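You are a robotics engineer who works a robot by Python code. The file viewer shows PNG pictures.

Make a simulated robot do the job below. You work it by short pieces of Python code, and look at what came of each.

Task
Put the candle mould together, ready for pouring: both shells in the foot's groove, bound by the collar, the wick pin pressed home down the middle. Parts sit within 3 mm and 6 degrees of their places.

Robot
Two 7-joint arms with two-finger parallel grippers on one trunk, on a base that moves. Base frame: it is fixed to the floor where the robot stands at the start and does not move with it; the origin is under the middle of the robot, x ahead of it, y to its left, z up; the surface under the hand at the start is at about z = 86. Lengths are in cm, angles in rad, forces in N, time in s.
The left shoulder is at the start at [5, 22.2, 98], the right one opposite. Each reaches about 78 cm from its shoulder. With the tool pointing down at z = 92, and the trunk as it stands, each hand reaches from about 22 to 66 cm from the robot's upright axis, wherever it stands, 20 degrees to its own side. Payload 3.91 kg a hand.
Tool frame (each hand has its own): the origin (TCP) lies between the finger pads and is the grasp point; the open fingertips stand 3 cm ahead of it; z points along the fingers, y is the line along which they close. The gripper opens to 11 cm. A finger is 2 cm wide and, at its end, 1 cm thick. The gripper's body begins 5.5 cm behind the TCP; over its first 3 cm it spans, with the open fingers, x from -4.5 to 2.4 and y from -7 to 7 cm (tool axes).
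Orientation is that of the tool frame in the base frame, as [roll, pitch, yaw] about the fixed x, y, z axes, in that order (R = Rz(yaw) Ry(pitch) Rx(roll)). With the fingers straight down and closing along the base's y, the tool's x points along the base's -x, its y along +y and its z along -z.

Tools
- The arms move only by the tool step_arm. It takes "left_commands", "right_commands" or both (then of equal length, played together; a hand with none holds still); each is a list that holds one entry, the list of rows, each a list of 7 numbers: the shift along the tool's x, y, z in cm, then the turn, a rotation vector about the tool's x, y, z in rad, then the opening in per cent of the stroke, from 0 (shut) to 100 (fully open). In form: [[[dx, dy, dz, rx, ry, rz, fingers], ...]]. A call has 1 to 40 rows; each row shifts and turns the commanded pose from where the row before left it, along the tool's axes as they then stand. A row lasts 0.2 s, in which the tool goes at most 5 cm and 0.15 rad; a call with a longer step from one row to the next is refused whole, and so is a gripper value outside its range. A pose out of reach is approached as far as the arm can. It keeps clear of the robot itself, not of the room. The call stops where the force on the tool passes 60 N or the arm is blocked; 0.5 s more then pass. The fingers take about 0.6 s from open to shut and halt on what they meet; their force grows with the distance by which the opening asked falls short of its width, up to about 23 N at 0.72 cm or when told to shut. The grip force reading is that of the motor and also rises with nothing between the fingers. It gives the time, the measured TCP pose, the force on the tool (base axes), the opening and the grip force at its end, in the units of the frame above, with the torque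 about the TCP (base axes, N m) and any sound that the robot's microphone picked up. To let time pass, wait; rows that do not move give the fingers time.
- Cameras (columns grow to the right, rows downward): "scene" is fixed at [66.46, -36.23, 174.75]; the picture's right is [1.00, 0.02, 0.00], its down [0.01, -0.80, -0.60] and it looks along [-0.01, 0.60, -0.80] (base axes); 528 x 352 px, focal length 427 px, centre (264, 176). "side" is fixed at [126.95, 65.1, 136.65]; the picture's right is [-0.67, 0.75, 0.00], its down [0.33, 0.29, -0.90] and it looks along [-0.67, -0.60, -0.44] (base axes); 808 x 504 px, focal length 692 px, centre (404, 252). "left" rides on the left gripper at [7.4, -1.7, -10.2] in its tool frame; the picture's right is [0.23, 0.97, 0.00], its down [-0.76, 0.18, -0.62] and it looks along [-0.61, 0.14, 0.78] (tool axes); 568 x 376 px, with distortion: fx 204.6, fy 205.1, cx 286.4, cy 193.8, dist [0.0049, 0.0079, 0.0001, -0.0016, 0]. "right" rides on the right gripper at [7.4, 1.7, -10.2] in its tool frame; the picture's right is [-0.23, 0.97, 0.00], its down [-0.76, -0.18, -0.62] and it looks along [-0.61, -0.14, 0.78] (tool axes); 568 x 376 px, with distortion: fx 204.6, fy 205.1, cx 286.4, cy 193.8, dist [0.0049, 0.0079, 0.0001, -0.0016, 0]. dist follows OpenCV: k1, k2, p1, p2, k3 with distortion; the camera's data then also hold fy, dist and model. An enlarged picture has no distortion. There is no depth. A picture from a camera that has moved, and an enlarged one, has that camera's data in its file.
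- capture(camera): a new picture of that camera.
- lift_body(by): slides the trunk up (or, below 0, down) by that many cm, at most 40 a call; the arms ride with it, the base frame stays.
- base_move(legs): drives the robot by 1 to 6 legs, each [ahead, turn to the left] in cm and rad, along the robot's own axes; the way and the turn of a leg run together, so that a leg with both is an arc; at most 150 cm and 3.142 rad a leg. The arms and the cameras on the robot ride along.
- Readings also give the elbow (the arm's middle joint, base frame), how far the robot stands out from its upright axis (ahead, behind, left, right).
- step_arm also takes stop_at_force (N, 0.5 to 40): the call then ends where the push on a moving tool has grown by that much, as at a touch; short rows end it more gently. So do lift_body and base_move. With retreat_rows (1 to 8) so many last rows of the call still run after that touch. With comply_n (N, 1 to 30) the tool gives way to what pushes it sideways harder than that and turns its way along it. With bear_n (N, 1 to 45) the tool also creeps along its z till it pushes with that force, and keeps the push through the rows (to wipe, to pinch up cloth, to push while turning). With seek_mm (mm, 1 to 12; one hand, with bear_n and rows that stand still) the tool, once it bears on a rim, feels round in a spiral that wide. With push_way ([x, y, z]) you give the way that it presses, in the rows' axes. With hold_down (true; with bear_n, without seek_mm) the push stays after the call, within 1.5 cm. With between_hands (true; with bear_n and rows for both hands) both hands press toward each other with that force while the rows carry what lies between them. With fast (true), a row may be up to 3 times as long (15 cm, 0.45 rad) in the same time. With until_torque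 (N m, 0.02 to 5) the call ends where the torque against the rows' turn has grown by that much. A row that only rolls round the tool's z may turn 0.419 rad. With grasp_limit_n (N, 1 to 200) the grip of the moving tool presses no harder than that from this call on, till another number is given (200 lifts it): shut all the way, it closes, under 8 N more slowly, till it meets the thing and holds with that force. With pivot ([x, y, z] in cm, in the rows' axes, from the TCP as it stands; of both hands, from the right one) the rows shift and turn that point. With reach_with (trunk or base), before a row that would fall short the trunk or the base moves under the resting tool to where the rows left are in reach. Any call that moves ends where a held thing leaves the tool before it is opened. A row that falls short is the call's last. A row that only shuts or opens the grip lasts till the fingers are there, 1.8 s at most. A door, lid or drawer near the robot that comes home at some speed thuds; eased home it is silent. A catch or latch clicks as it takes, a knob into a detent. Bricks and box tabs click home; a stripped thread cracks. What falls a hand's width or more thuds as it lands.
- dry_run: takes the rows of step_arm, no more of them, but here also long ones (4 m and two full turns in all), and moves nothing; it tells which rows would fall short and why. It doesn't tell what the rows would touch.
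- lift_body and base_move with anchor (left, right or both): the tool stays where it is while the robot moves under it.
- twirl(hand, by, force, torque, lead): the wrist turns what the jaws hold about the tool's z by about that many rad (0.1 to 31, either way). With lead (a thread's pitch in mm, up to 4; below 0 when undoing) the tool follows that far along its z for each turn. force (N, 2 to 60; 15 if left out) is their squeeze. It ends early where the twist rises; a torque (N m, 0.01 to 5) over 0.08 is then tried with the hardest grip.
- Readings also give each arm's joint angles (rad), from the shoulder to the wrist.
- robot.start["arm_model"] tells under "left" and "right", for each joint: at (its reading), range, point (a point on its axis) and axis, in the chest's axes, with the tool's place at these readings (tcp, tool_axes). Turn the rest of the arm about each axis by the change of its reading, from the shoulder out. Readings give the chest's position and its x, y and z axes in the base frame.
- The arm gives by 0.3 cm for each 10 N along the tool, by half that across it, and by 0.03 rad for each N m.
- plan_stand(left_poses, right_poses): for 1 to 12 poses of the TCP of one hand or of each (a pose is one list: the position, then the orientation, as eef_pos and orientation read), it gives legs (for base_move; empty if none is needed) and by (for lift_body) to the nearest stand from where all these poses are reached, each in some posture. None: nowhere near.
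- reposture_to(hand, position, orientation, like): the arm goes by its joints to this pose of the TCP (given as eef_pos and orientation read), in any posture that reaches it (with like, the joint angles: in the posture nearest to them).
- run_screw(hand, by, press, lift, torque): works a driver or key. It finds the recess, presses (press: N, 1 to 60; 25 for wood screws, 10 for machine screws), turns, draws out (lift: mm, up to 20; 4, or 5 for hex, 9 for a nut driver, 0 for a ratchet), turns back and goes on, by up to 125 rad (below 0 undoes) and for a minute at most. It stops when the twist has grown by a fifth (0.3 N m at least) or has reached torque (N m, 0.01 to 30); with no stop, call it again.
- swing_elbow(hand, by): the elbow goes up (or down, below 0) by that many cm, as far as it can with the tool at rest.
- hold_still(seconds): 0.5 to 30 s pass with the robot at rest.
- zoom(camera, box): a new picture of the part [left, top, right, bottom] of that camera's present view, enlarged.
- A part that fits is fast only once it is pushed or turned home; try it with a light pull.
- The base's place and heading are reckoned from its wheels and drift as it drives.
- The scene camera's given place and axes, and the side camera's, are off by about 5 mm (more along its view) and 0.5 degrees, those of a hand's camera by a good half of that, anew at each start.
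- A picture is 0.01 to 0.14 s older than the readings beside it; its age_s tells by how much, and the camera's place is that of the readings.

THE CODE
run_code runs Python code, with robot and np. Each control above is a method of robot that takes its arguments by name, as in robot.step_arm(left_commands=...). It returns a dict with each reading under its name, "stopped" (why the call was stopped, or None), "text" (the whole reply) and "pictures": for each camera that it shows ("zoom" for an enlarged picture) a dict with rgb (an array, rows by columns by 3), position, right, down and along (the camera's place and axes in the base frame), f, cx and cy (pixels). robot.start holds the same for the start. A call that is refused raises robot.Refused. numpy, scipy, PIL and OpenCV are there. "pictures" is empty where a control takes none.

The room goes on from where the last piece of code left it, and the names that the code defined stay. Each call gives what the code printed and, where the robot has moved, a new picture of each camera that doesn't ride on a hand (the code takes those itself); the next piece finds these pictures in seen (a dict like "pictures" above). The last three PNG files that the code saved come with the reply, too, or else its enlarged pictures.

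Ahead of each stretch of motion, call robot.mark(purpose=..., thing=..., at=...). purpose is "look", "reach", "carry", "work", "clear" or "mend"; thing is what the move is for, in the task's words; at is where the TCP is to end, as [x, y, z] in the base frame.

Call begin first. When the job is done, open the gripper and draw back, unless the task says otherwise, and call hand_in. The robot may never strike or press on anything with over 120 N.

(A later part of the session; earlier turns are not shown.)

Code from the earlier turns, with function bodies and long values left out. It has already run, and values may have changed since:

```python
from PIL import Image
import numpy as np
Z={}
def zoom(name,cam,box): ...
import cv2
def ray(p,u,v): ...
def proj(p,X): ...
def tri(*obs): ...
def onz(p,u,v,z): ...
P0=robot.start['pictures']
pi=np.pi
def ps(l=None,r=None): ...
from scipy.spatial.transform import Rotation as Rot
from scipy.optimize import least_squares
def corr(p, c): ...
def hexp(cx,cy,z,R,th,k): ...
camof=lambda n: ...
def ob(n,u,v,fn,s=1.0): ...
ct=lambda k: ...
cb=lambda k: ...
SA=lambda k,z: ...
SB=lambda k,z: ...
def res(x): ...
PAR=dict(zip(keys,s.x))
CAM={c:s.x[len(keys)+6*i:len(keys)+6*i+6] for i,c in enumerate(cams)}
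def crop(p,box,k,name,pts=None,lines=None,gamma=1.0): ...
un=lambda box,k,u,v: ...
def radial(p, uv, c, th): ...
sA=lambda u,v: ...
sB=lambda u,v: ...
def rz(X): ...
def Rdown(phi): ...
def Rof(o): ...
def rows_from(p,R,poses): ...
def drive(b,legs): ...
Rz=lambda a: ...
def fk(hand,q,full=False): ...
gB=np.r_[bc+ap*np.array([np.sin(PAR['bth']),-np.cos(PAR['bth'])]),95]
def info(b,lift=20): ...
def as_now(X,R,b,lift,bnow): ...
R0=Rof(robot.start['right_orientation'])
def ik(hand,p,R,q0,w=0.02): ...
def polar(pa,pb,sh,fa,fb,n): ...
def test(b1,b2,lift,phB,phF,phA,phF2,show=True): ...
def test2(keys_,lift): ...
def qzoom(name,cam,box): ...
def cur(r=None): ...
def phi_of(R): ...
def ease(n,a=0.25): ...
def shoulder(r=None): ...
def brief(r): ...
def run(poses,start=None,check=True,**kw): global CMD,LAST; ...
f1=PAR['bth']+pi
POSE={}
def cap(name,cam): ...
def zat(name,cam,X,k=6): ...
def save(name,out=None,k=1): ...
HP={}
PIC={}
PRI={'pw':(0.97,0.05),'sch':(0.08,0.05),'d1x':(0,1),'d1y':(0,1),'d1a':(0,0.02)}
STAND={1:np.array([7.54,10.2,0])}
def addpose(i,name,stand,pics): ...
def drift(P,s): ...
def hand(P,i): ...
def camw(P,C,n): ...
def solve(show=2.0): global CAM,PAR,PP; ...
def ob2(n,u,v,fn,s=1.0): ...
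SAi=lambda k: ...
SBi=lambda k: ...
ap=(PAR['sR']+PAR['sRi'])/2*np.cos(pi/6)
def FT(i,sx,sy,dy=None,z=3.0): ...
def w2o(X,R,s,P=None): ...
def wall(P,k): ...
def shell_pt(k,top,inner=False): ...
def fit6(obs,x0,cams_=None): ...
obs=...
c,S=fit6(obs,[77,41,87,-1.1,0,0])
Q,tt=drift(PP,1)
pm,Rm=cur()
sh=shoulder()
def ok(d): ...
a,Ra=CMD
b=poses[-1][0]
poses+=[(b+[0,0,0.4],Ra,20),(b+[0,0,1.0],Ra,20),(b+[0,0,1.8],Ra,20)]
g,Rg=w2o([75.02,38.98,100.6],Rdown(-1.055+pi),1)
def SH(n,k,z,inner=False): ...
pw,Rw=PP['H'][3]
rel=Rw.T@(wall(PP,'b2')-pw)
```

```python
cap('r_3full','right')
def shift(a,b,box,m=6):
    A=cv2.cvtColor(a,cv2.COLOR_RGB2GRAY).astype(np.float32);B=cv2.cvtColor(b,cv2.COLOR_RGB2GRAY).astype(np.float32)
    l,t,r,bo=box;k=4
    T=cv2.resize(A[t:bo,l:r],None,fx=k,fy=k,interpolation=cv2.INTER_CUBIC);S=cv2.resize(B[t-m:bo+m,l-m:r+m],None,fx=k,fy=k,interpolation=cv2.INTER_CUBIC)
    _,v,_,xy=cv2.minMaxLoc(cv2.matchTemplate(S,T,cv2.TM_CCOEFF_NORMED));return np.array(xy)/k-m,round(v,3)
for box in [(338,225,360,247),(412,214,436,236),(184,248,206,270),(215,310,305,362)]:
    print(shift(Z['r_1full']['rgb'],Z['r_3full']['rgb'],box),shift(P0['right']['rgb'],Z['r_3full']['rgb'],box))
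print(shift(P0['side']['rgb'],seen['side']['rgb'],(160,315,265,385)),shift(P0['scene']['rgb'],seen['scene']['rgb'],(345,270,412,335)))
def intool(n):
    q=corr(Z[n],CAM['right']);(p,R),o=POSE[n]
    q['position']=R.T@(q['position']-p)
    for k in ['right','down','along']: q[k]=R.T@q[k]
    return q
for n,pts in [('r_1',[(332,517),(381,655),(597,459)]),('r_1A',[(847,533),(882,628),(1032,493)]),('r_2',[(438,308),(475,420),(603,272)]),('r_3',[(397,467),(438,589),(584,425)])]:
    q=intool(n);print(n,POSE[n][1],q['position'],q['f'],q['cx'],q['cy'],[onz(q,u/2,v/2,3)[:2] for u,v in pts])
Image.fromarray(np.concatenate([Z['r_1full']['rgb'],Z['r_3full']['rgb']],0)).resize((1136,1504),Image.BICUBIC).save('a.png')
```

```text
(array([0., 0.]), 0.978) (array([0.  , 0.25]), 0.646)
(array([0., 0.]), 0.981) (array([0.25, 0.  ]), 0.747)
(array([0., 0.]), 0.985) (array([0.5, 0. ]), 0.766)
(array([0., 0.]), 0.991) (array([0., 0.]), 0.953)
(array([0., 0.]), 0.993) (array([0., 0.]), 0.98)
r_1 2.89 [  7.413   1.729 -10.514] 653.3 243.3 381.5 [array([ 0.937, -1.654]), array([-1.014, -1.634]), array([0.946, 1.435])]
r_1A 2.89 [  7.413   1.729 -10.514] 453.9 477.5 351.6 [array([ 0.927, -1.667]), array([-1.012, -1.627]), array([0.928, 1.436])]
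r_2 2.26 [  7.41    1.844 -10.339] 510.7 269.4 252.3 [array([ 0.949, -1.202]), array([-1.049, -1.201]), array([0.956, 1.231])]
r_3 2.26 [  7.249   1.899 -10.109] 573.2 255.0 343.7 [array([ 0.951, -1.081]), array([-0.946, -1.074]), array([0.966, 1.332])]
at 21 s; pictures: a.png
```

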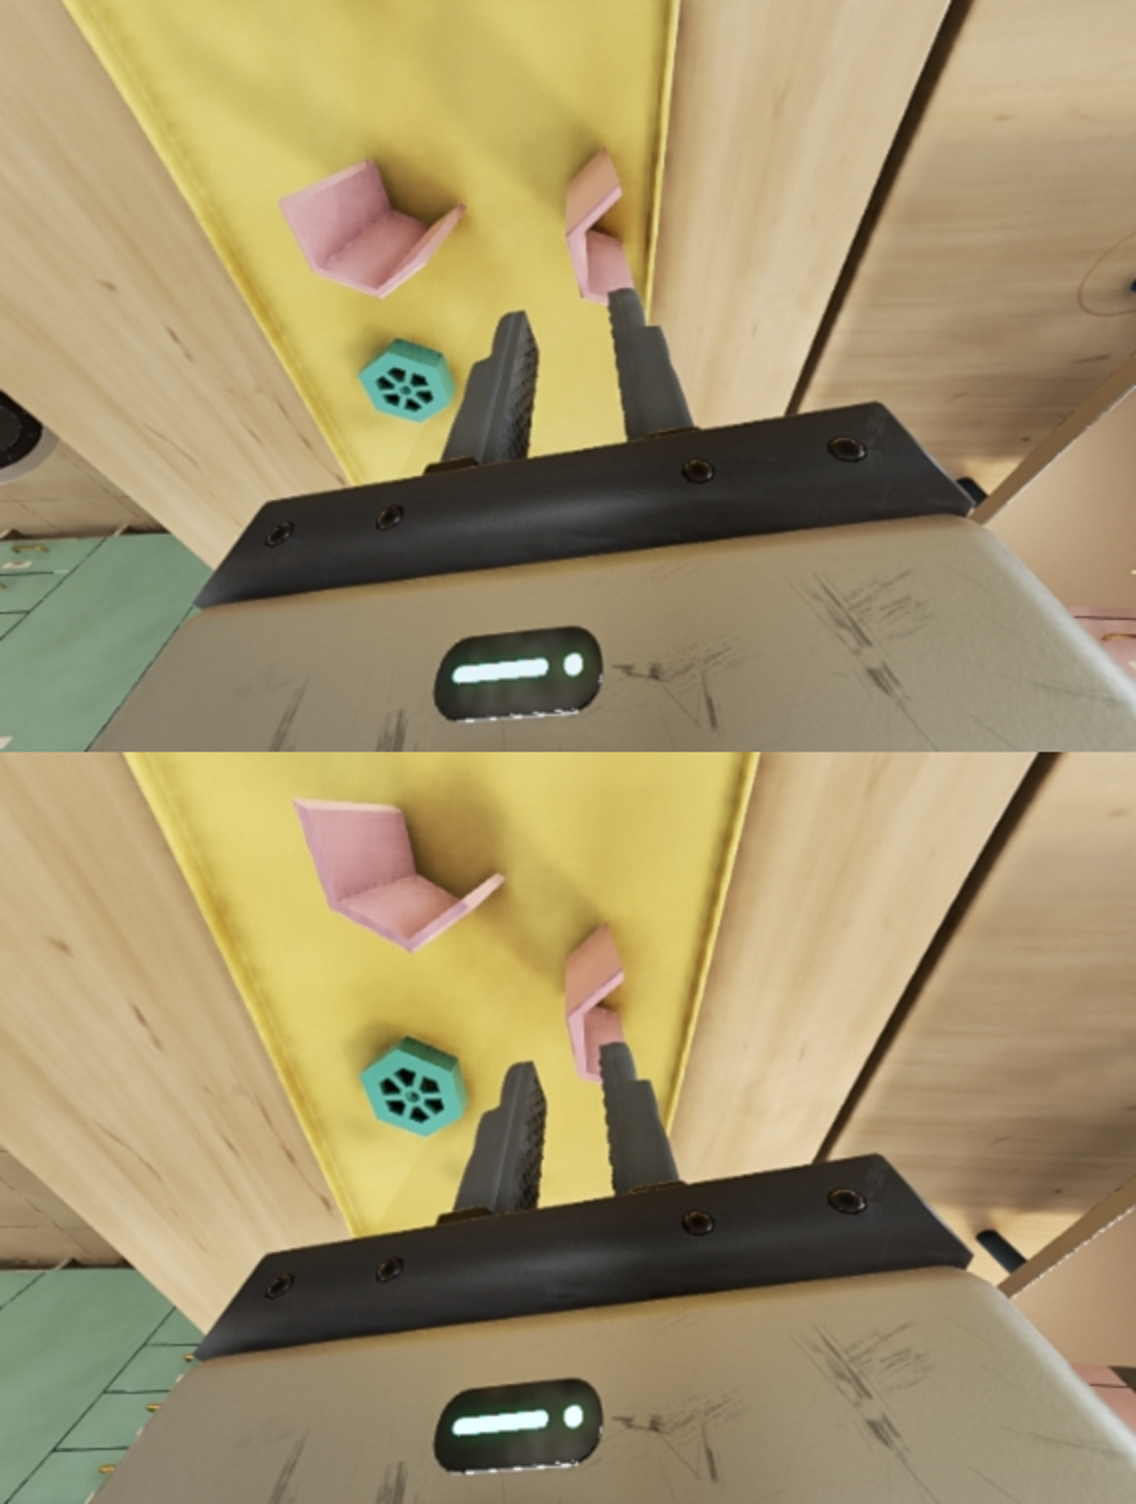

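```python
def camR(p):
    Rm=np.stack([p['right'],p['down'],p['along']],1);U,_,Vt=np.linalg.svd(Rm);return U@Vt
ts=[];Rs=[]
for n,(a,Ra) in [('r_1',(np.r_[gB[:2],102.0],Rdown(f1))),('r_3',CMD)]:
    ts.append(Ra.T@(Z[n]['position']-a));Rs.append(Ra.T@camR(Z[n]));print(ts[-1],Rot.from_matrix(Rs[-1]).as_rotvec())
for n in ['r_1','r_2','r_3']:
    Rs.append(POSE[n][0][1].T@camR(Z[n]));print(Rot.from_matrix(Rs[-1]).as_rotvec())
Rs.append(R0.T@camR(P0['right']));print(Rot.from_matrix(Rs[-1]).as_rotvec())
RTC=Rot.from_matrix(np.array(Rs[2:])).mean().as_matrix();TTC=np.array([7.39,1.72,-10.22])
def tcp_from_cam(pic):
    R=camR(pic)@RTC.T;return pic['position']-R@TTC,R
for i,n in [(1,'r_1'),(3,'r_3')]:
    HP[i]=(*tcp_from_cam(Z[n]),)+HP[i][2:];print(HP[i][0],Rot.from_matrix(HP[i][1]).as_euler('xyz'))
def now(): return tcp_from_cam(robot.capture(camera='right')['pictures']['right'])
def addpose(i,name,stand,pics):
    HP[i]=(*tcp_from_cam(Z[name]),POSE[name][1],stand)
    for n in pics: PIC[n]=i
    for j,s in enumerate([.05,.05,.07,.002,.002,.002]): PAR[f'e{i}_{j}']=0;PRI[f'e{i}_{j}']=(0,s)
solve()
pw,Rw=PP['H'][3];rel=Rw.T@(wall(PP,'b2')-pw);print(rel,PP['b2th']+pi-phi_of(Rw))
print({k:round(v,4) for k,v in PAR.items() if k[0]=='e'})
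```

```text
[  7.411   1.531 -10.26 ] [-0.478 -0.604  1.726]
[  7.286   1.512 -10.3  ] [-0.479 -0.597  1.726]
[-0.477 -0.603  1.724]
[-0.481 -0.606  1.723]
[-0.479 -0.603  1.726]
[-0.479 -0.602  1.725]
[ 76.334  44.018 102.036] [ 3.142 -0.001  2.024]
[ 74.937  39.482 100.948] [ 3.137 -0.003  2.095]
{'fx': 88.936, 'fy': -2.092, 'fth': -0.272, 'fz': 88.407, 'fRo': 3.917, 'fRc': 3.139, 'fRp': 2.183, 'fzp': 87.723, 'cx': 66.658, 'cy': 29.36, 'cth': -0.198, 'cz': 88.405, 'cR': 3.394, 'tz': 86.463, 'ax': 67.393, 'ay': 43.514, 'ath': -0.235, 'bx': 78.631, 'by': 45.08, 'bth': -1.12, 'sR': 2.858, 'sz': 95.312, 'px': 73.406, 'py': 20.313, 'pz': 98.305, 'pbz': 90.387, 'sRi': 2.41, 'sch': 0.065, 'pw': 0.962, 'd1x': -0.261, 'd1y': 0.043, 'd1a': -0.01, 'po': 0.093, 'b2x': 77.124, 'b2y': 39.896, 'b2th': -1.096}
{'scene': array([-0.302, -0.148,  0.704, -0.001, -0.007, -0.006]), 'side': array([ 0.024, -0.076,  0.346, -0.008, -0.005, -0.002]), 'left': array([ 0.076, -0.027,  0.202,  0.002,  0.001,  0.001]), 'right': array([ 0.086,  0.113, -0.166,  0.004, -0.003,  0.   ])}
rms 0.7394324521802162
('sc_foot', 174, 127) [-2.431 -0.552]
('l_parts', 105, 187) [-0.641  2.604]
('r_parts', 138, 112) [2.237 0.453]
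('r_parts', 68, 141) [ 2.747 -0.366]
('side_shells', 418, 103) [0.396 2.508]
('sc_1', 245.0, 185.5) [-0.745 -2.591]
('side_3', 508, 245) [ 0.051 -2.708]
[-0.201  0.15   5.661] -0.03799842800782249
{'e1_0': np.float64(0.0876), 'e1_1': np.float64(-0.0529), 'e1_2': np.float64(-0.1145), 'e1_3': np.float64(-0.0009), 'e1_4': np.float64(0.0001), 'e1_5': np.float64(0.0016), 'e3_0': np.float64(-0.0932), 'e3_1': np.float64(0.0532), 'e3_2': np.float64(0.0904), 'e3_3': np.float64(0.0005), 'e3_4': np.float64(0.0011), 'e3_5': np.float64(-0.0011)}
at 21 s; pictures: none, as the robot has not moved
```

```python
def addpose(i,name,stand,pics):
    pc_,Rc_=tcp_from_cam(Z[name]);pr,Rr=POSE[name][0]
    HP[i]=(pc_,Rc_,POSE[name][1],stand)
    for n in pics: PIC[n]=i
    m=np.r_[(pr-pc_)/2,Rot.from_matrix(Rr@Rc_.T).as_rotvec()/2]
    for j,s in enumerate([.07,.07,.07,.0012,.0012,.0012]): PAR[f'e{i}_{j}']=m[j];PRI[f'e{i}_{j}']=(m[j],s)
addpose(1,'r_1',1,[]);addpose(3,'r_3',1,[])
a,Ra=CMD
goal=a+Ra@rel-[0,0,0.7];fa=phi_of(Ra);fg=fa-0.038
poses=[]
for s in np.linspace(0,1,14)[1:]:
    l=min(1,s/0.3);poses.append((a+(goal-a)*[l,l,s],Rdown(fa+(fg-fa)*l),20))
robot.mark(purpose='reach',thing='far shell',at=list(map(float,goal)))
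r=run(poses,start=CMD,stop_at_force=4)
zat('r_4','right',cur()[0]+[0.5,0.3,-2],2.2);zat('side_4','side',cur()[0]+[0,0,-3],3.5);save('r_4',k=2);save('side_4')
```

```text
stopped None | t 23.7 pos [75.13 39.57 94.75] ori [3.141, -0.003, 2.059] phi 117.97 F [-0.5, 0.2, 0.4] M [0.02, -0.03, 0.0] open 2.26 0.1 q [2.101, 2.107, -1.857, 1.147, -1.883, 1.621, -1.134] chest [7.6, 10.08, 119.96]
   right joints allow a turn about the tool's z of [4.363, -1.745]
aim [75.272 39.525 94.539] 117.81
at 24 s; pictures: scene, side, r_4.png, side_4.png
```

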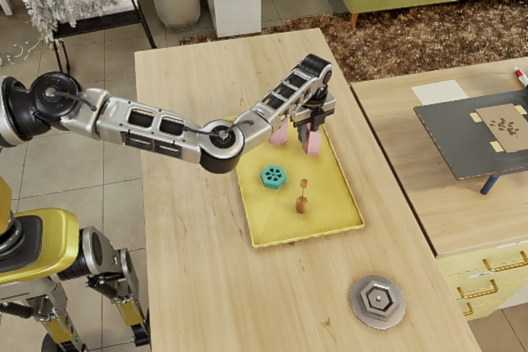

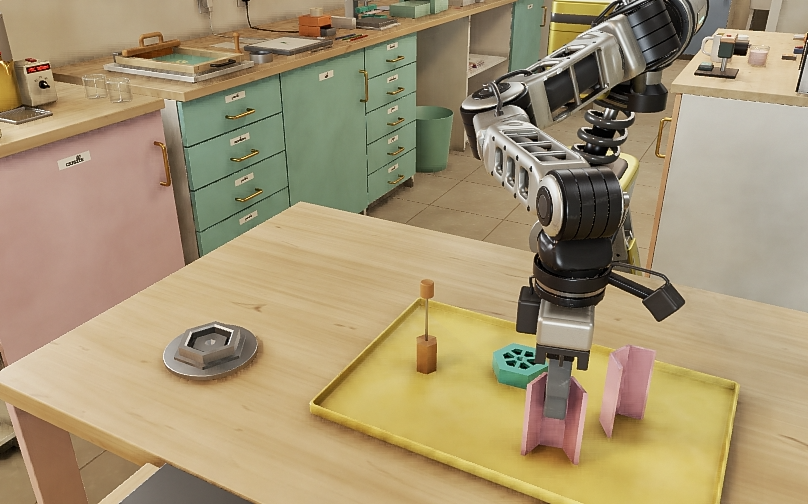

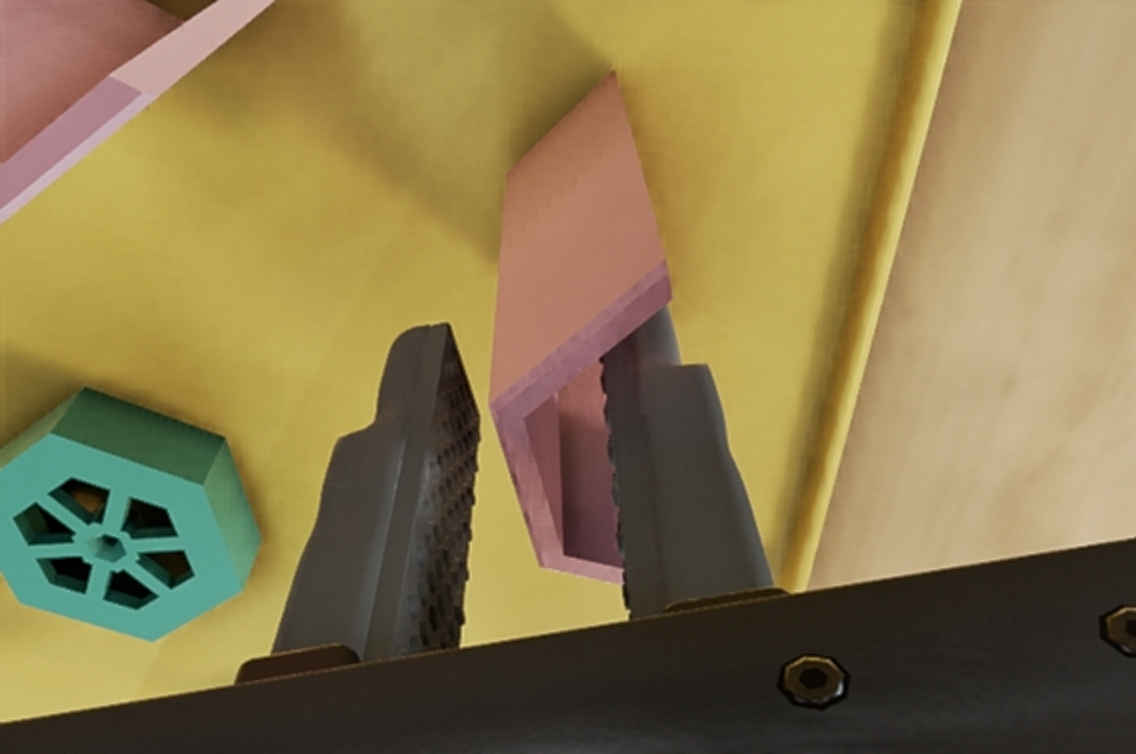

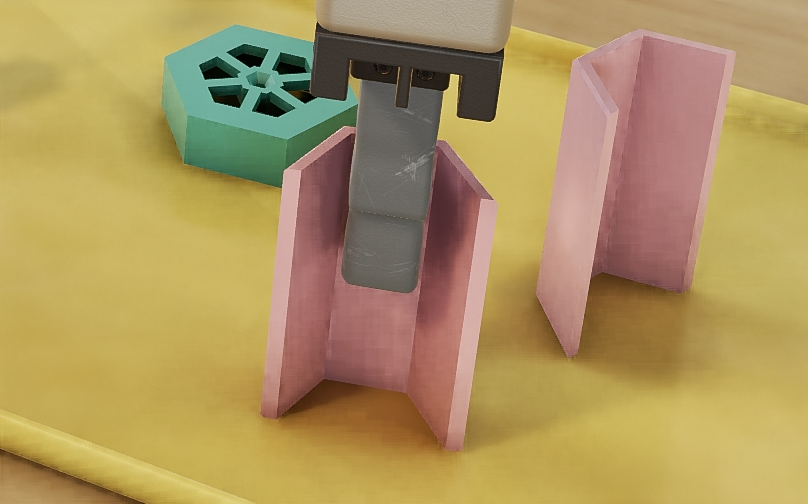

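```python
def toolcam(n):
    q=dict(Z[n]);q['position']=TTC.copy();q['right'],q['down'],q['along']=RTC.T
    return corr(q,CAM['right'])
obs=[('r_4',u/2,v/2,X) for u,v,X in [(672,298,shell_pt(3,1,1)),(524,417,shell_pt(2,1,1)),(564,554,shell_pt(1,1,1)),(665,259,shell_pt(3,1)),(489,407,shell_pt(2,1)),(540,567,shell_pt(1,1)),(508,173,shell_pt(2,0)),(614,71,shell_pt(3,0))]]
def fit_tool(obs,x0,fixed=False):
    Q={n:toolcam(n) for n in set(o[0] for o in obs)}
    Fl=np.diag([1.,-1,-1])
    def RR(x): return Rot.from_euler('zxy',x[3:]*([1,0,0] if fixed else 1)).as_matrix()@Fl
    s=least_squares(lambda x:np.concatenate([proj(Q[n],x[:3]+RR(x)@X)[0]-[u,v] for n,u,v,X in obs]),x0,loss='soft_l1')
    print('fit',s.x,'rms',np.sqrt((s.fun**2).mean()));return s.x[:3],RR(s.x)
c,S=fit_tool(obs,[0,2.28,8,pi,0,0],True)
off=np.array([c[0],c[1]-ap,0]);print(off)
if np.abs(off).max()<0.15:
    a,Ra=CMD
    robot.mark(purpose='reach',thing='far shell',at=list(map(float,a)))
    r=run([(a,Ra,0)],start=CMD,check=False)
    if 0.05<r['right_opening']<0.6:
        a,Ra=CMD
        robot.mark(purpose='carry',thing='far shell',at=list(map(float,a+[0,0,15])))
        r=run([(a+[0,0,15*s],Ra,0) for s in ease(8,0.4)],start=CMD)
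zat('r_5','right',cur()[0]+[0.5,0.3,-2],2.2);zat('side_5','side',cur()[0]+[0,0,-3],3.5);zat('sc_5','scene',cur()[0]+[0,0,-3],5);save('r_5',k=2);save('side_5');save('sc_5',k=2)
```

```text
fit [0.009 2.225 8.205 3.138 0.    0.   ] rms 0.5205249584506131
[ 0.009 -0.052  0.   ]
stopped None | t 24.3 pos [75.13 39.6  94.73] ori [3.141, -0.003, 2.059] phi 117.97 F [0.5, -0.3, 0.6] M [0.0, 0.0, 0.0] open 0.32 23.1 q [2.103, 2.107, -1.859, 1.147, -1.883, 1.62, -1.134] chest [7.6, 10.09, 119.96]
   left_mean force [-0.06, -0.2, 0.05]
   right_mean force [0.01, 0.21, 0.18]
   right joints allow a turn about the tool's z of [4.363, -1.745]
aim [75.272 39.525 94.539] 117.81
stopped None | t 26.5 pos [ 75.1   39.5  109.61] ori [-3.14, -0.003, 2.059] phi 117.97 F [0.3, 0.1, -0.1] M [0.04, 0.0, -0.01] open 0.32 23.3 q [1.543, 2.016, -1.237, 1.121, -1.696, 1.852, -1.115] chest [7.55, 10.14, 119.87]
   right joints allow a turn about the tool's z of [4.014, -1.745]
aim [ 75.272  39.525 109.539] 117.81
at 26 s; pictures: scene, side, r_5.png, side_5.png, sc_5.png
```

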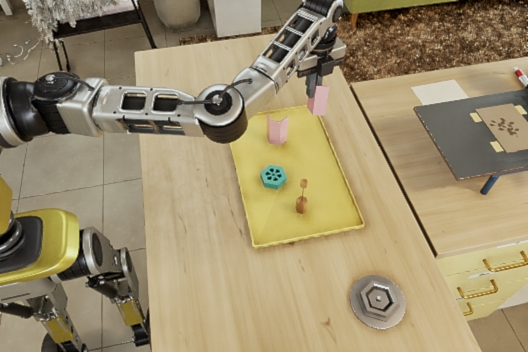

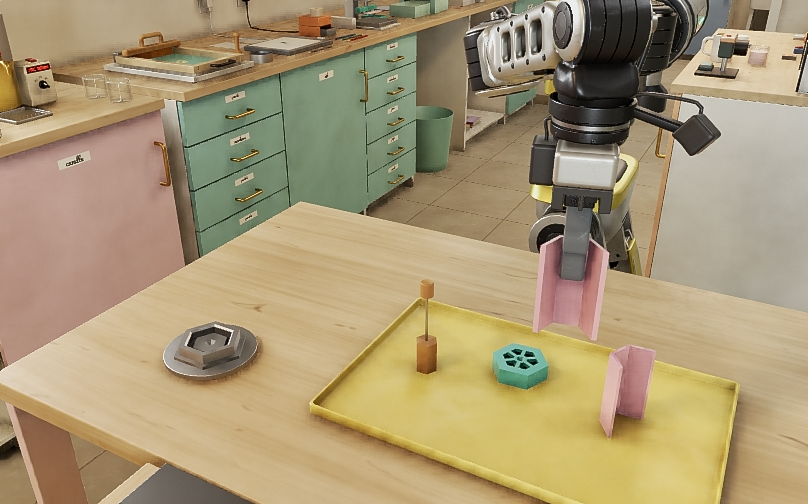

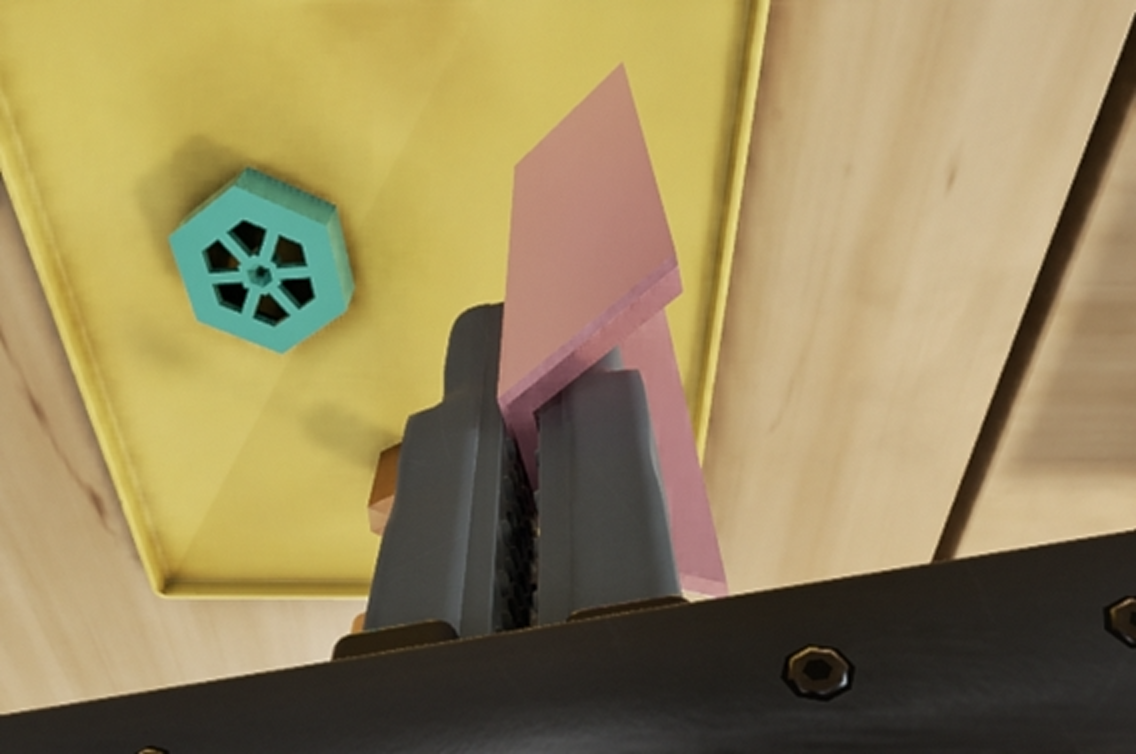

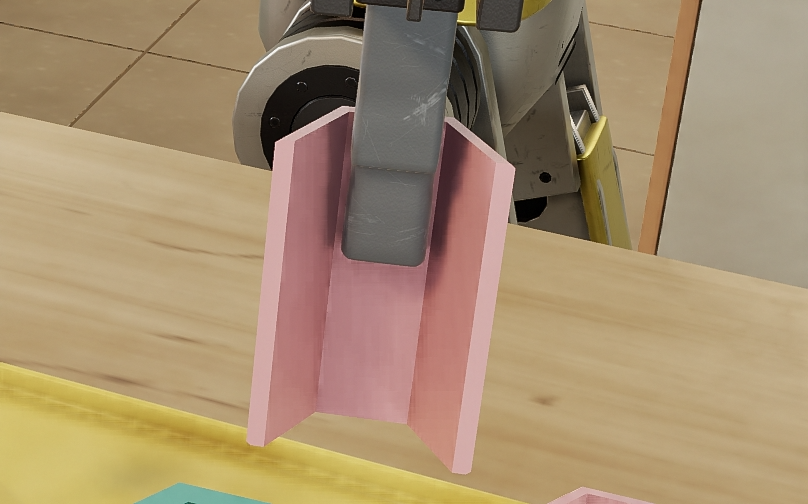

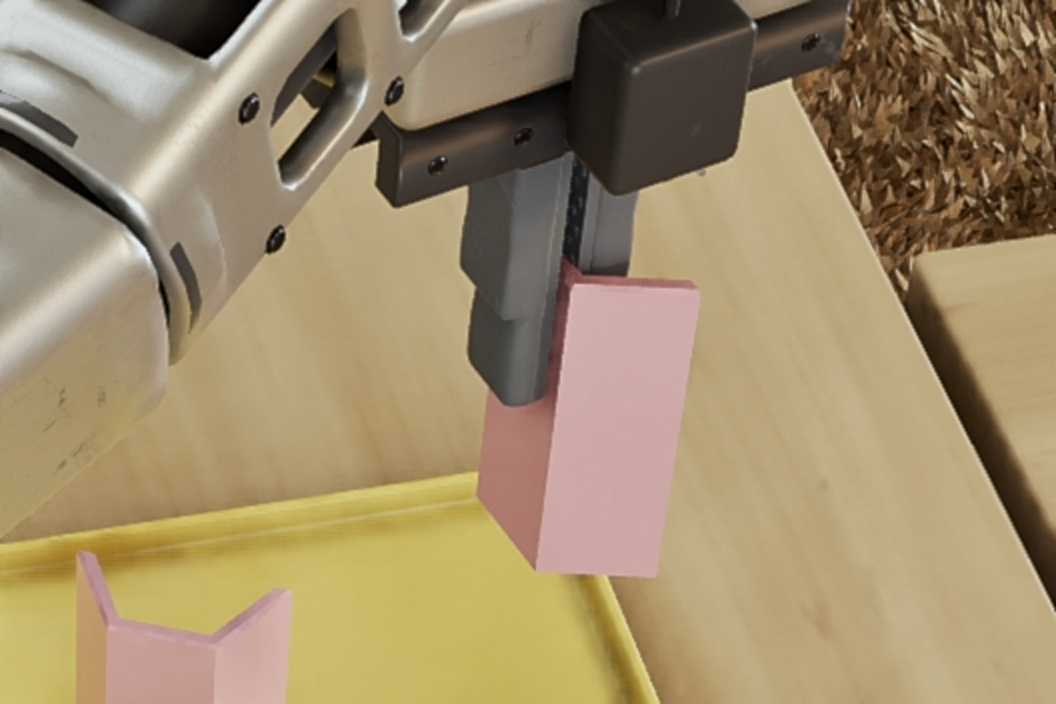

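```python
bt=np.array([7.28,10.24,1.84])
for legs in [[[-18,0],[0,-.27]],[[-17,0],[0,-.3]],[[-16,0],[0,-.35]],[[-23,0]],[[-16,-0.3]]]:
    info(drive(bt,legs),22)
```

```text
[12.067 -7.112  1.57 ] n,t 10.0 -9.8 {'B': (62.9, 48), 'A': (54.6, 53), 'F': (54.8, 0), 'Fhi': (55.5, 0), 'C': (46.5, 44)}
[11.801 -6.148  1.54 ] n,t 10.0 -8.8 {'B': (62.8, 49), 'A': (54.4, 55), 'F': (55.0, 2), 'Fhi': (55.7, 2), 'C': (46.4, 46)}
[11.535 -5.184  1.49 ] n,t 10.0 -7.8 {'B': (62.9, 52), 'A': (54.6, 57), 'F': (55.0, 5), 'Fhi': (55.7, 5), 'C': (46.5, 49)}
[ 13.397 -11.932   1.84 ] n,t 10.2 -14.8 {'B': (62.8, 31), 'A': (54.3, 36), 'F': (55.7, -16), 'Fhi': (56.3, -16), 'C': (46.4, 27)}
[ 9.176 -5.587  1.54 ] n,t 7.6 -7.6 {'B': (64.2, 47), 'A': (55.6, 52), 'F': (57.6, 1), 'Fhi': (58.2, 1), 'C': (47.9, 43)}
at 26 s; pictures: none, as the robot has not moved
```

```python
robot.mark(purpose='carry',thing='far shell',at=[87.3,-0.4,98.3])
r=robot.base_move(legs=[[-17.5,0],[0,-0.28]]);LAST=r;brief(r);print(r['robot x, y, heading'])
STAND[2]=np.r_[r['robot x, y, heading'][:2],0]
Q,tt=drift(PP,1);d=Q@STAND[2]+tt-STAND[2]
PAR.update(d2x=d[0],d2y=d[1],d2a=PAR['d1a']);PP.update(PAR);PRI.update(d2x=(d[0],1),d2y=(d[1],1),d2a=(PAR['d1a'],0.02))
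if r['stopped'] is None:
    pa,Ra=cur();pb,Rb=now();a=(pa+pb)/2;Ra=Rot.from_matrix([Ra,Rb]).mean().as_matrix();fa=phi_of(Ra);Ra=Rdown(fa)
    phF=PP['fth']+pi/3;fc=np.array([PP['fx'],PP['fy']])
    g,Rg=w2o(np.r_[fc,PP['fz']+8.27+1.8]-Rdown(phF)@[0,ap,0],Rdown(phF),2)
    poses=[(a+(g-a)*s,Rdown(fa+(phi_of(Rg)-fa)*s),0) for s in ease(11)]
    r=run(poses,start=(a,Ra))
def look(i,X,kr=2.6,ks=4.5,kc=6,dz=1.5):
    zat(f'r_{i}','right',np.array(X)+[0,0,dz],kr);zat(f'side_{i}','side',np.array(X)+[0,0,2*dz],ks);zat(f'sc_{i}','scene',np.array(X)+[0,0,dz],kc)
    save(f'r_{i}',k=2);save(f'side_{i}',k=2);save(f'sc_{i}',k=2)
look(6,np.r_[fc,90])
```

```text
stopped None | t 29.1 pos [ 85.41   3.63 109.67] ori [3.14, -0.001, 1.787] phi 102.39 F [-0.4, -1.0, -0.3] M [-0.03, 0.0, 0.02] open 0.32 23.3 q [1.541, 2.016, -1.236, 1.122, -1.696, 1.852, -1.115] chest [12.42, -6.5, 119.89]
[12.38, -6.92, 1.582]
stopped None | t 31.8 pos [87.78  0.2  98.34] ori [-3.139, -0.006, 0.783] phi 44.86 F [0.5, 0.6, 0.4] M [-0.01, 0.01, -0.01] open 0.32 23.4 q [1.621, 2.049, -1.663, 1.011, -1.56, 1.513, -0.241] chest [12.35, -6.52, 119.58]
   right joints allow a turn about the tool's z of [3.142, -2.618]
aim [87.704  0.269 98.477] 44.96
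at 32 s; pictures: scene, side, r_6.png, side_6.png, sc_6.png
```

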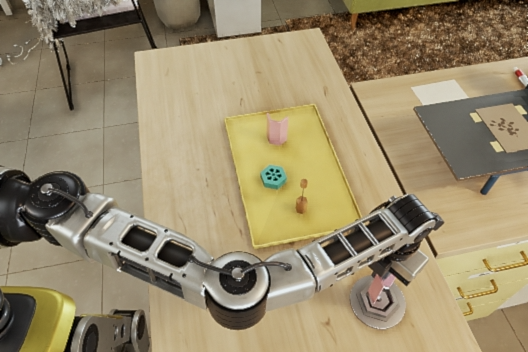

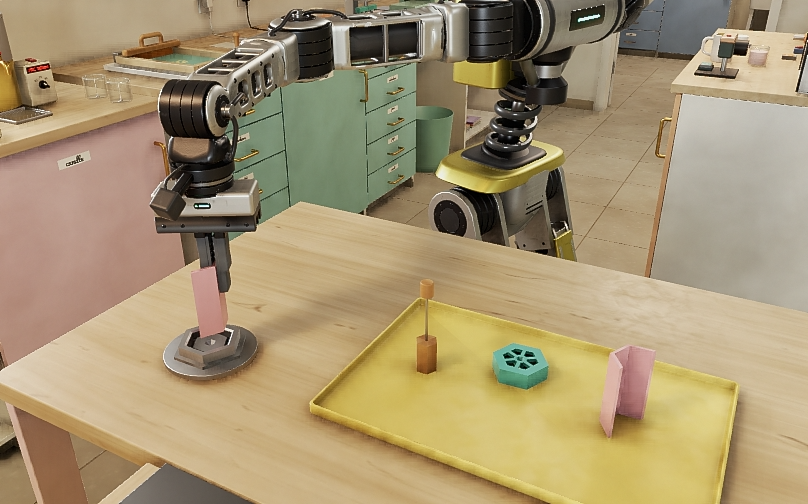

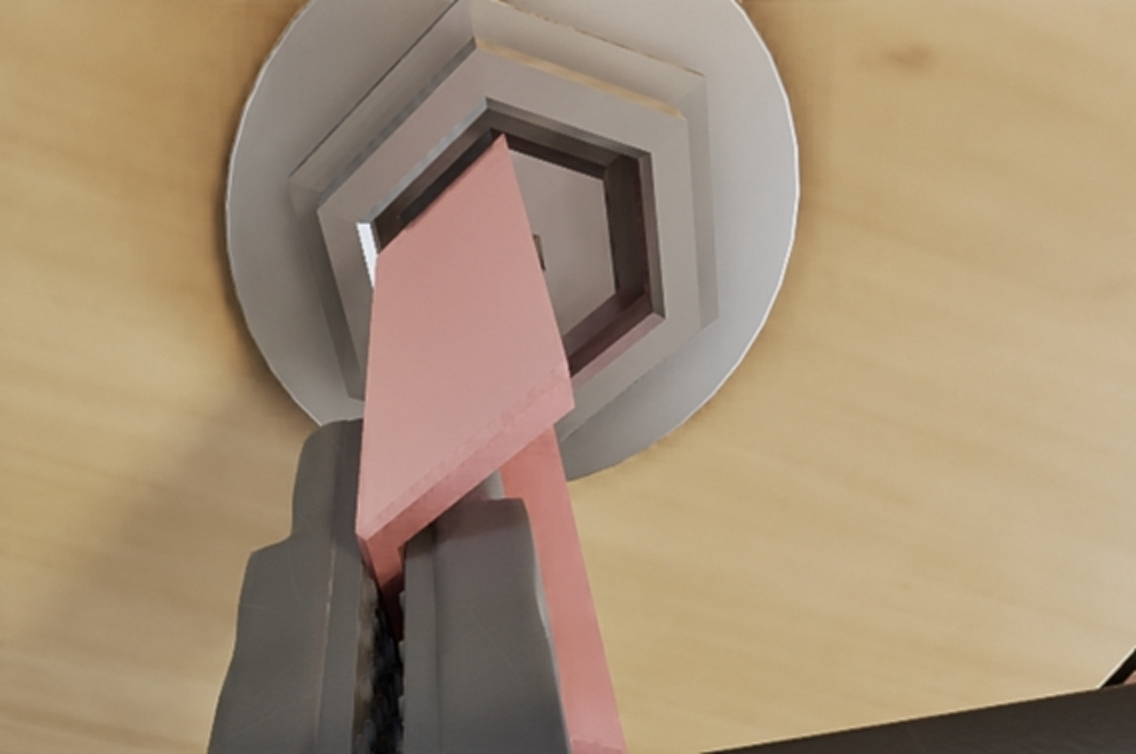

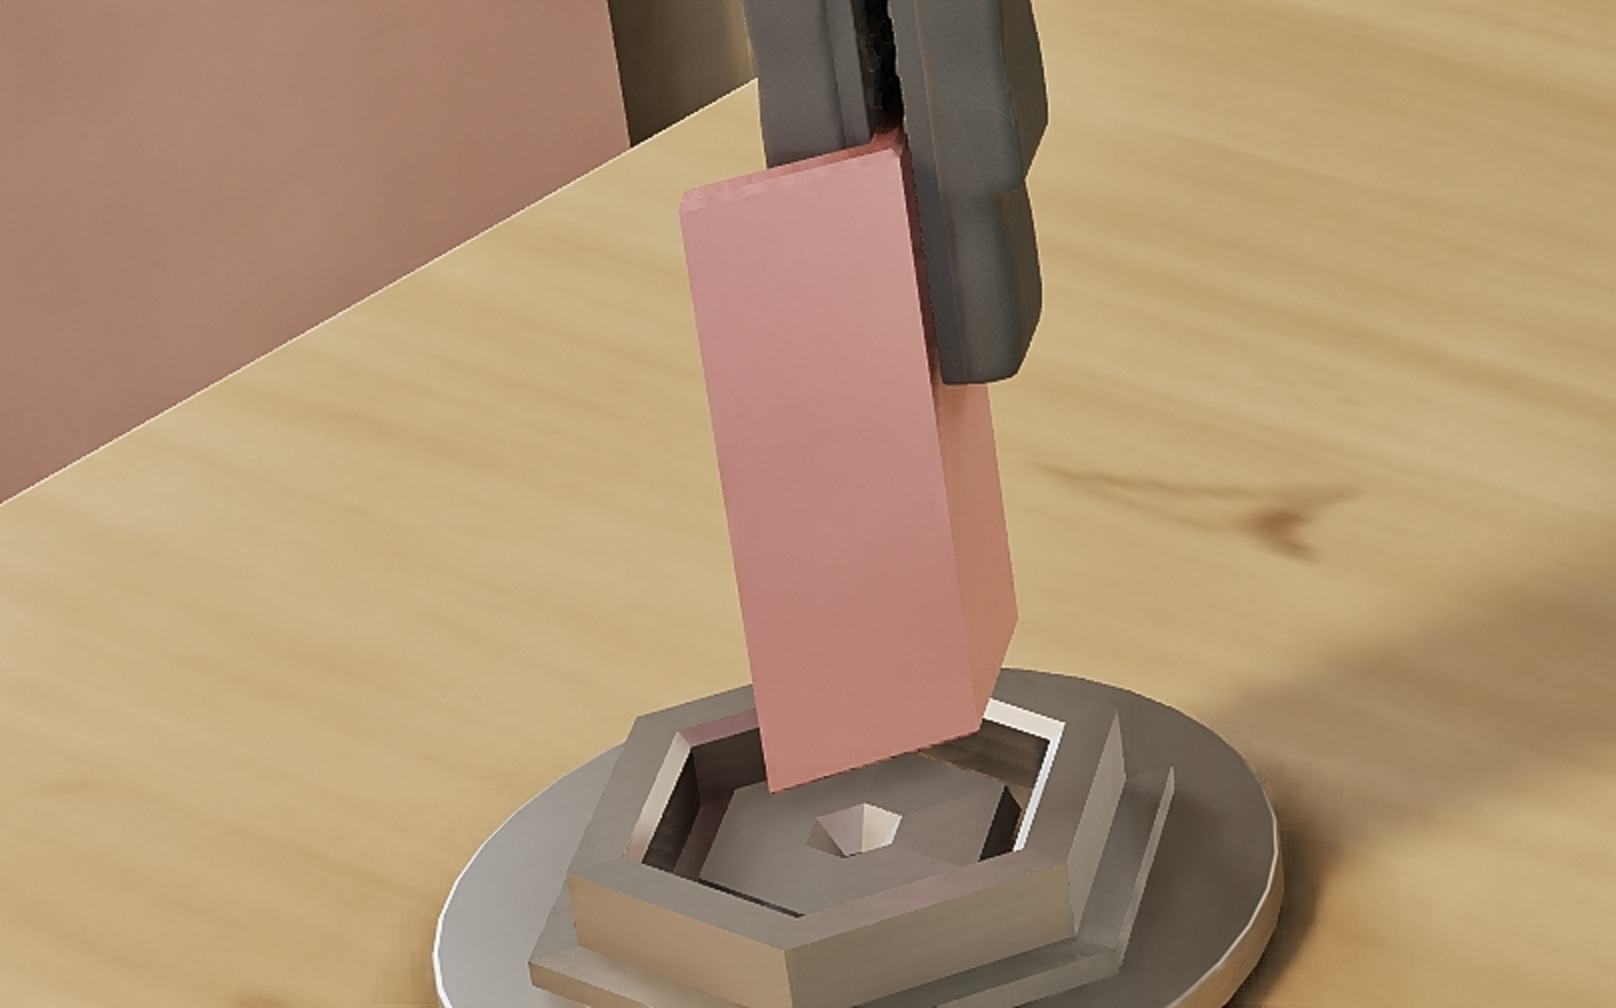

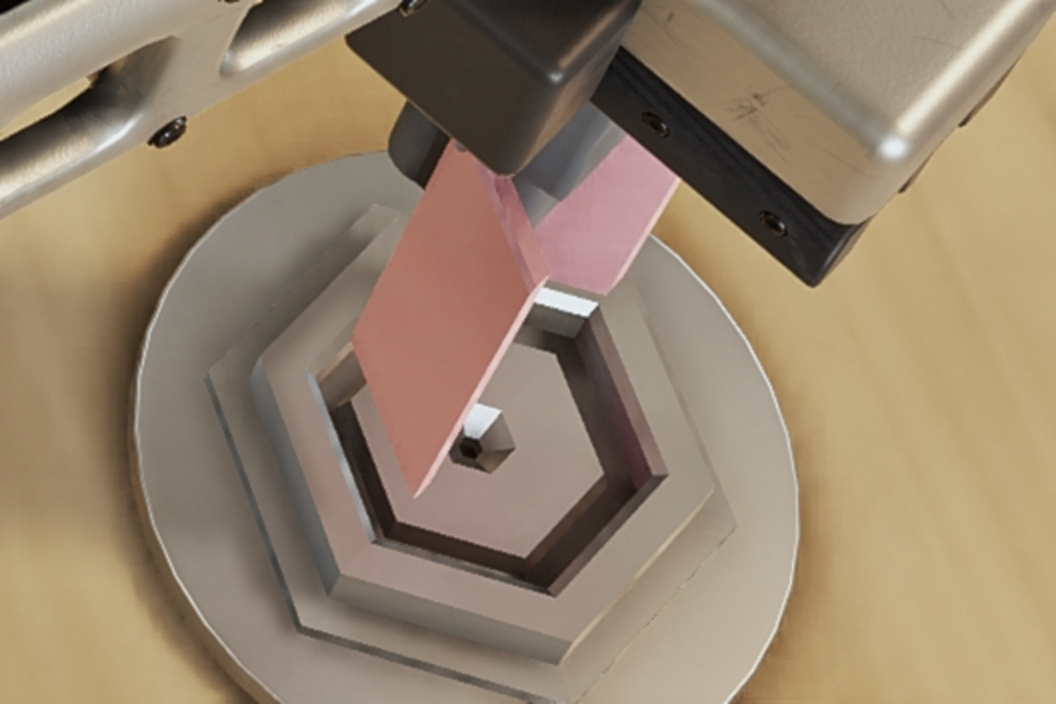

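```python
FO=lambda k:(lambda P:hexp(P['fx'],P['fy'],P['fz'],P['fRo'],P['fth'],k))
FC=lambda k:(lambda P:hexp(P['fx'],P['fy'],P['fz'],P['fRc'],P['fth'],k))
FP=lambda k:(lambda P:hexp(P['fx'],P['fy'],P['fzp'],P['fRp'],P['fth'],k))
Fl=np.diag([1.,-1,-1])
def heldpose(P,i,g):
    p,R=P['H'][i];x=np.array([P[f'{g}{j}'] for j in range(6)])
    return p+R@x[:3],R@Rot.from_euler('zxy',x[3:]).as_matrix()@Fl
def HS(i,g,k,top,inner=False):
    def f(P):
        c,S=heldpose(P,i,g);Rr=P['sRi'] if inner else P['sR']
        return c+S@[Rr*np.cos(-k*pi/3),Rr*np.sin(-k*pi/3),(P['sz']-P['tz']+(P['sch'] if inner else 0)) if top else 0]
    return f
for j,(v,s) in enumerate(zip([0,2.28,8.2,pi,0,0],[.3,.1,.3,.01,.01,.03])): PAR[f'gB{j}']=v;PRI[f'gB{j}']=(v,s)
addpose(6,'r_6',2,['r_6']);addpose(5,'r_5',1,['r_5'])
def many(n,fn,d,s=1.0):
    for k,uv in d.items(): ob2(n,*uv,fn(k),s)
many('r_6',FO,{1:(476,46),0:(686,120),5:(702,332),2:(317,212)})
many('r_6',FC,{1:(486,97),0:(651,153),5:(665,319),2:(357,222)},.6);many('r_6',FP,{0:(603,180),5:(616,292)},.6)
h=lambda a:HS(6,'gB',*a)
many('r_6',h,{(3,0):(503,133),(2,0):(378,257),(2,1):(356,534),(3,1,1):(574,407),(2,1,1):(400,547)})
many('side_6',FO,{5:(636,717),0:(567,878),1:(785,949),2:(1065,862),3:(1117,708)});many('side_6',FC,{5:(677,731),0:(625,858),1:(800,917),2:(1022,850),3:(1065,723)})
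many('side_6',h,{(3,1):(680,211),(2,1):(899,156),(3,0):(769,791),(2,0):(980,729),(1,0):(1018,617)})
many('sc_6',FC,{0:(668,475),5:(555,597),4:(370,542),3:(306,371),1:(598,303)},.7);many('sc_6',FP,{0:(605,475),5:(524,558),4:(395,521),1:(556,353)},.7)
many('sc_6',h,{(0,0):(414,497),(1,0):(351,340),(0,1):(534,290),(0,1,1):(549,277),(3,0,1):(605,294)})
h=lambda a:HS(5,'gB',*a)
many('r_5',h,{(3,0):(622,62),(2,0):(515,166),(2,1):(497,401),(3,1,1):(682,293),(0,1,1):(725,583)})
many('r_5',ct,{0:(346,309),1:(325,225),2:(232,184),3:(168,238),4:(198,320),5:(284,353)})
many('sc_5',h,{(0,0):(656,577),(1,0):(535,571),(2,0):(477,495),(0,1):(699,291),(1,1):(570,285)})
for a_,uv in {(0,0):(247,441),(3,0):(471,471),(0,1):(276,143),(3,1):(515,169)}.items(): ob('side_5',*uv,h(a_),1.5)
solve(2.5)
c,S=heldpose(PP,6,'gB');print('shell base',c,Rot.from_matrix(S).as_euler('zxy'),'foot',PP['fx'],PP['fy'],PP['fz'],PP['fth']+pi/3-pi)
print(PP['H'][6][0],Rot.from_matrix(PP['H'][6][1]).as_euler('xyz'))
```

```text
{'fx': 88.97, 'fy': -2.095, 'fth': -0.274, 'fz': 88.402, 'fRo': 3.917, 'fRc': 3.135, 'fRp': 2.196, 'fzp': 87.713, 'cx': 66.681, 'cy': 29.367, 'cth': -0.198, 'cz': 88.401, 'cR': 3.396, 'tz': 86.468, 'ax': 67.414, 'ay': 43.524, 'ath': -0.235, 'bx': 78.659, 'by': 45.086, 'bth': -1.12, 'sR': 2.86, 'sz': 95.307, 'px': 73.427, 'py': 20.312, 'pz': 98.303, 'pbz': 90.38, 'sRi': 2.408, 'sch': 0.065, 'pw': 0.963, 'd1x': -0.205, 'd1y': -0.044, 'd1a': -0.009, 'po': 0.094, 'b2x': 77.146, 'b2y': 39.904, 'b2th': -1.095, 'd2x': -0.263, 'd2y': -0.398, 'd2a': -0.006, 'gB0': -0.021, 'gB1': 2.278, 'gB2': 8.091, 'gB3': 3.141, 'gB4': 0.001, 'gB5': -0.004}
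{'scene': array([-0.335, -0.15 ,  0.67 , -0.001, -0.007, -0.006]), 'side': array([-0.028, -0.084,  0.29 , -0.008, -0.005, -0.002]), 'left': array([ 0.077, -0.018,  0.213,  0.002,  0.001,  0.001]), 'right': array([ 0.087,  0.108, -0.172,  0.004, -0.004,  0.001])}
rms 0.73389849485118
('l_parts', 105, 187) [-0.645  2.533]
('r_parts', 68, 141) [ 2.769 -0.329]
('side_shells', 418, 103) [0.381 2.586]
('side_3', 508, 245) [ 0.249 -2.735]
shell base [89.128 -2.185 90.264] [-2.364  0.003  0.002] foot 88.97013849359908 -2.095406898585971 88.40242977034387 -2.3688237034257824
[87.528 -0.596 98.362] [-3.139 -0.006  0.778]
at 32 s; pictures: none, as the robot has not moved
```

```python
def correct(c,S,ctarget,Starget,i):
    # commanded pose that takes the held part from (c,S) to the target
    pw,Rw=PP['H'][i];D=Starget@S.T;pn=ctarget+D@(pw-c)
    Q,_=drift(PP,HP[i][3]);a,Ra=CMD
    return a+Q.T@(pn-pw),Q.T@D@Q@Ra
def slerp(Ra,Rb,s): return Rot.from_rotvec(Rot.from_matrix(Rb@Ra.T).as_rotvec()*s).as_matrix()@Ra
fc=np.array([PP['fx'],PP['fy']])
g,Rg=correct(c,S,np.r_[fc,c[2]],Rz(PP['fth']+pi/3-pi),6);a,Ra=CMD;print(g-a)
poses=[]
for dz in [0.3,0.7,1.1,1.45,1.7,1.9,2.1,2.3,2.5,2.7,2.85,3.0,3.1,3.2,3.3]:
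    l=min(1,dz/1.1);poses.append((a+(g-a)*l-[0,0,dz],slerp(Ra,Rg,l),0))
robot.mark(purpose='carry',thing='far shell',at=list(map(float,g-[0,0,3.0])))
r=run(poses,start=CMD,stop_at_force=5)
look(7,np.r_[fc,88.5])
```

```text
[-0.162  0.124 -0.008]
stopped stopped in row 15 (right hand): the force on the tool changed by as much as was asked; the commanded pose now lies on the row's line, as far along as the tool got | t 35.5 pos [87.7   0.4  95.51] ori [3.137, 0.0, 0.779] phi 44.63 F [-0.3, 0.0, -0.2] M [0.03, -0.02, 0.03] open 0.32 23.5 q [1.651, 2.04, -1.784, 1.009, -1.531, 1.431, -0.227] chest [12.34, -6.53, 119.58]
   right joints allow a turn about the tool's z of [3.142, -2.793]
   stopped in row 15 (right hand) the force on the tool changed by as much as was asked; the commanded pose now lies on the row's line, as far along as the tool got
aim [87.542  0.393 95.17 ] 44.66
at 35 s; pictures: scene, side, r_7.png, side_7.png, sc_7.png
```

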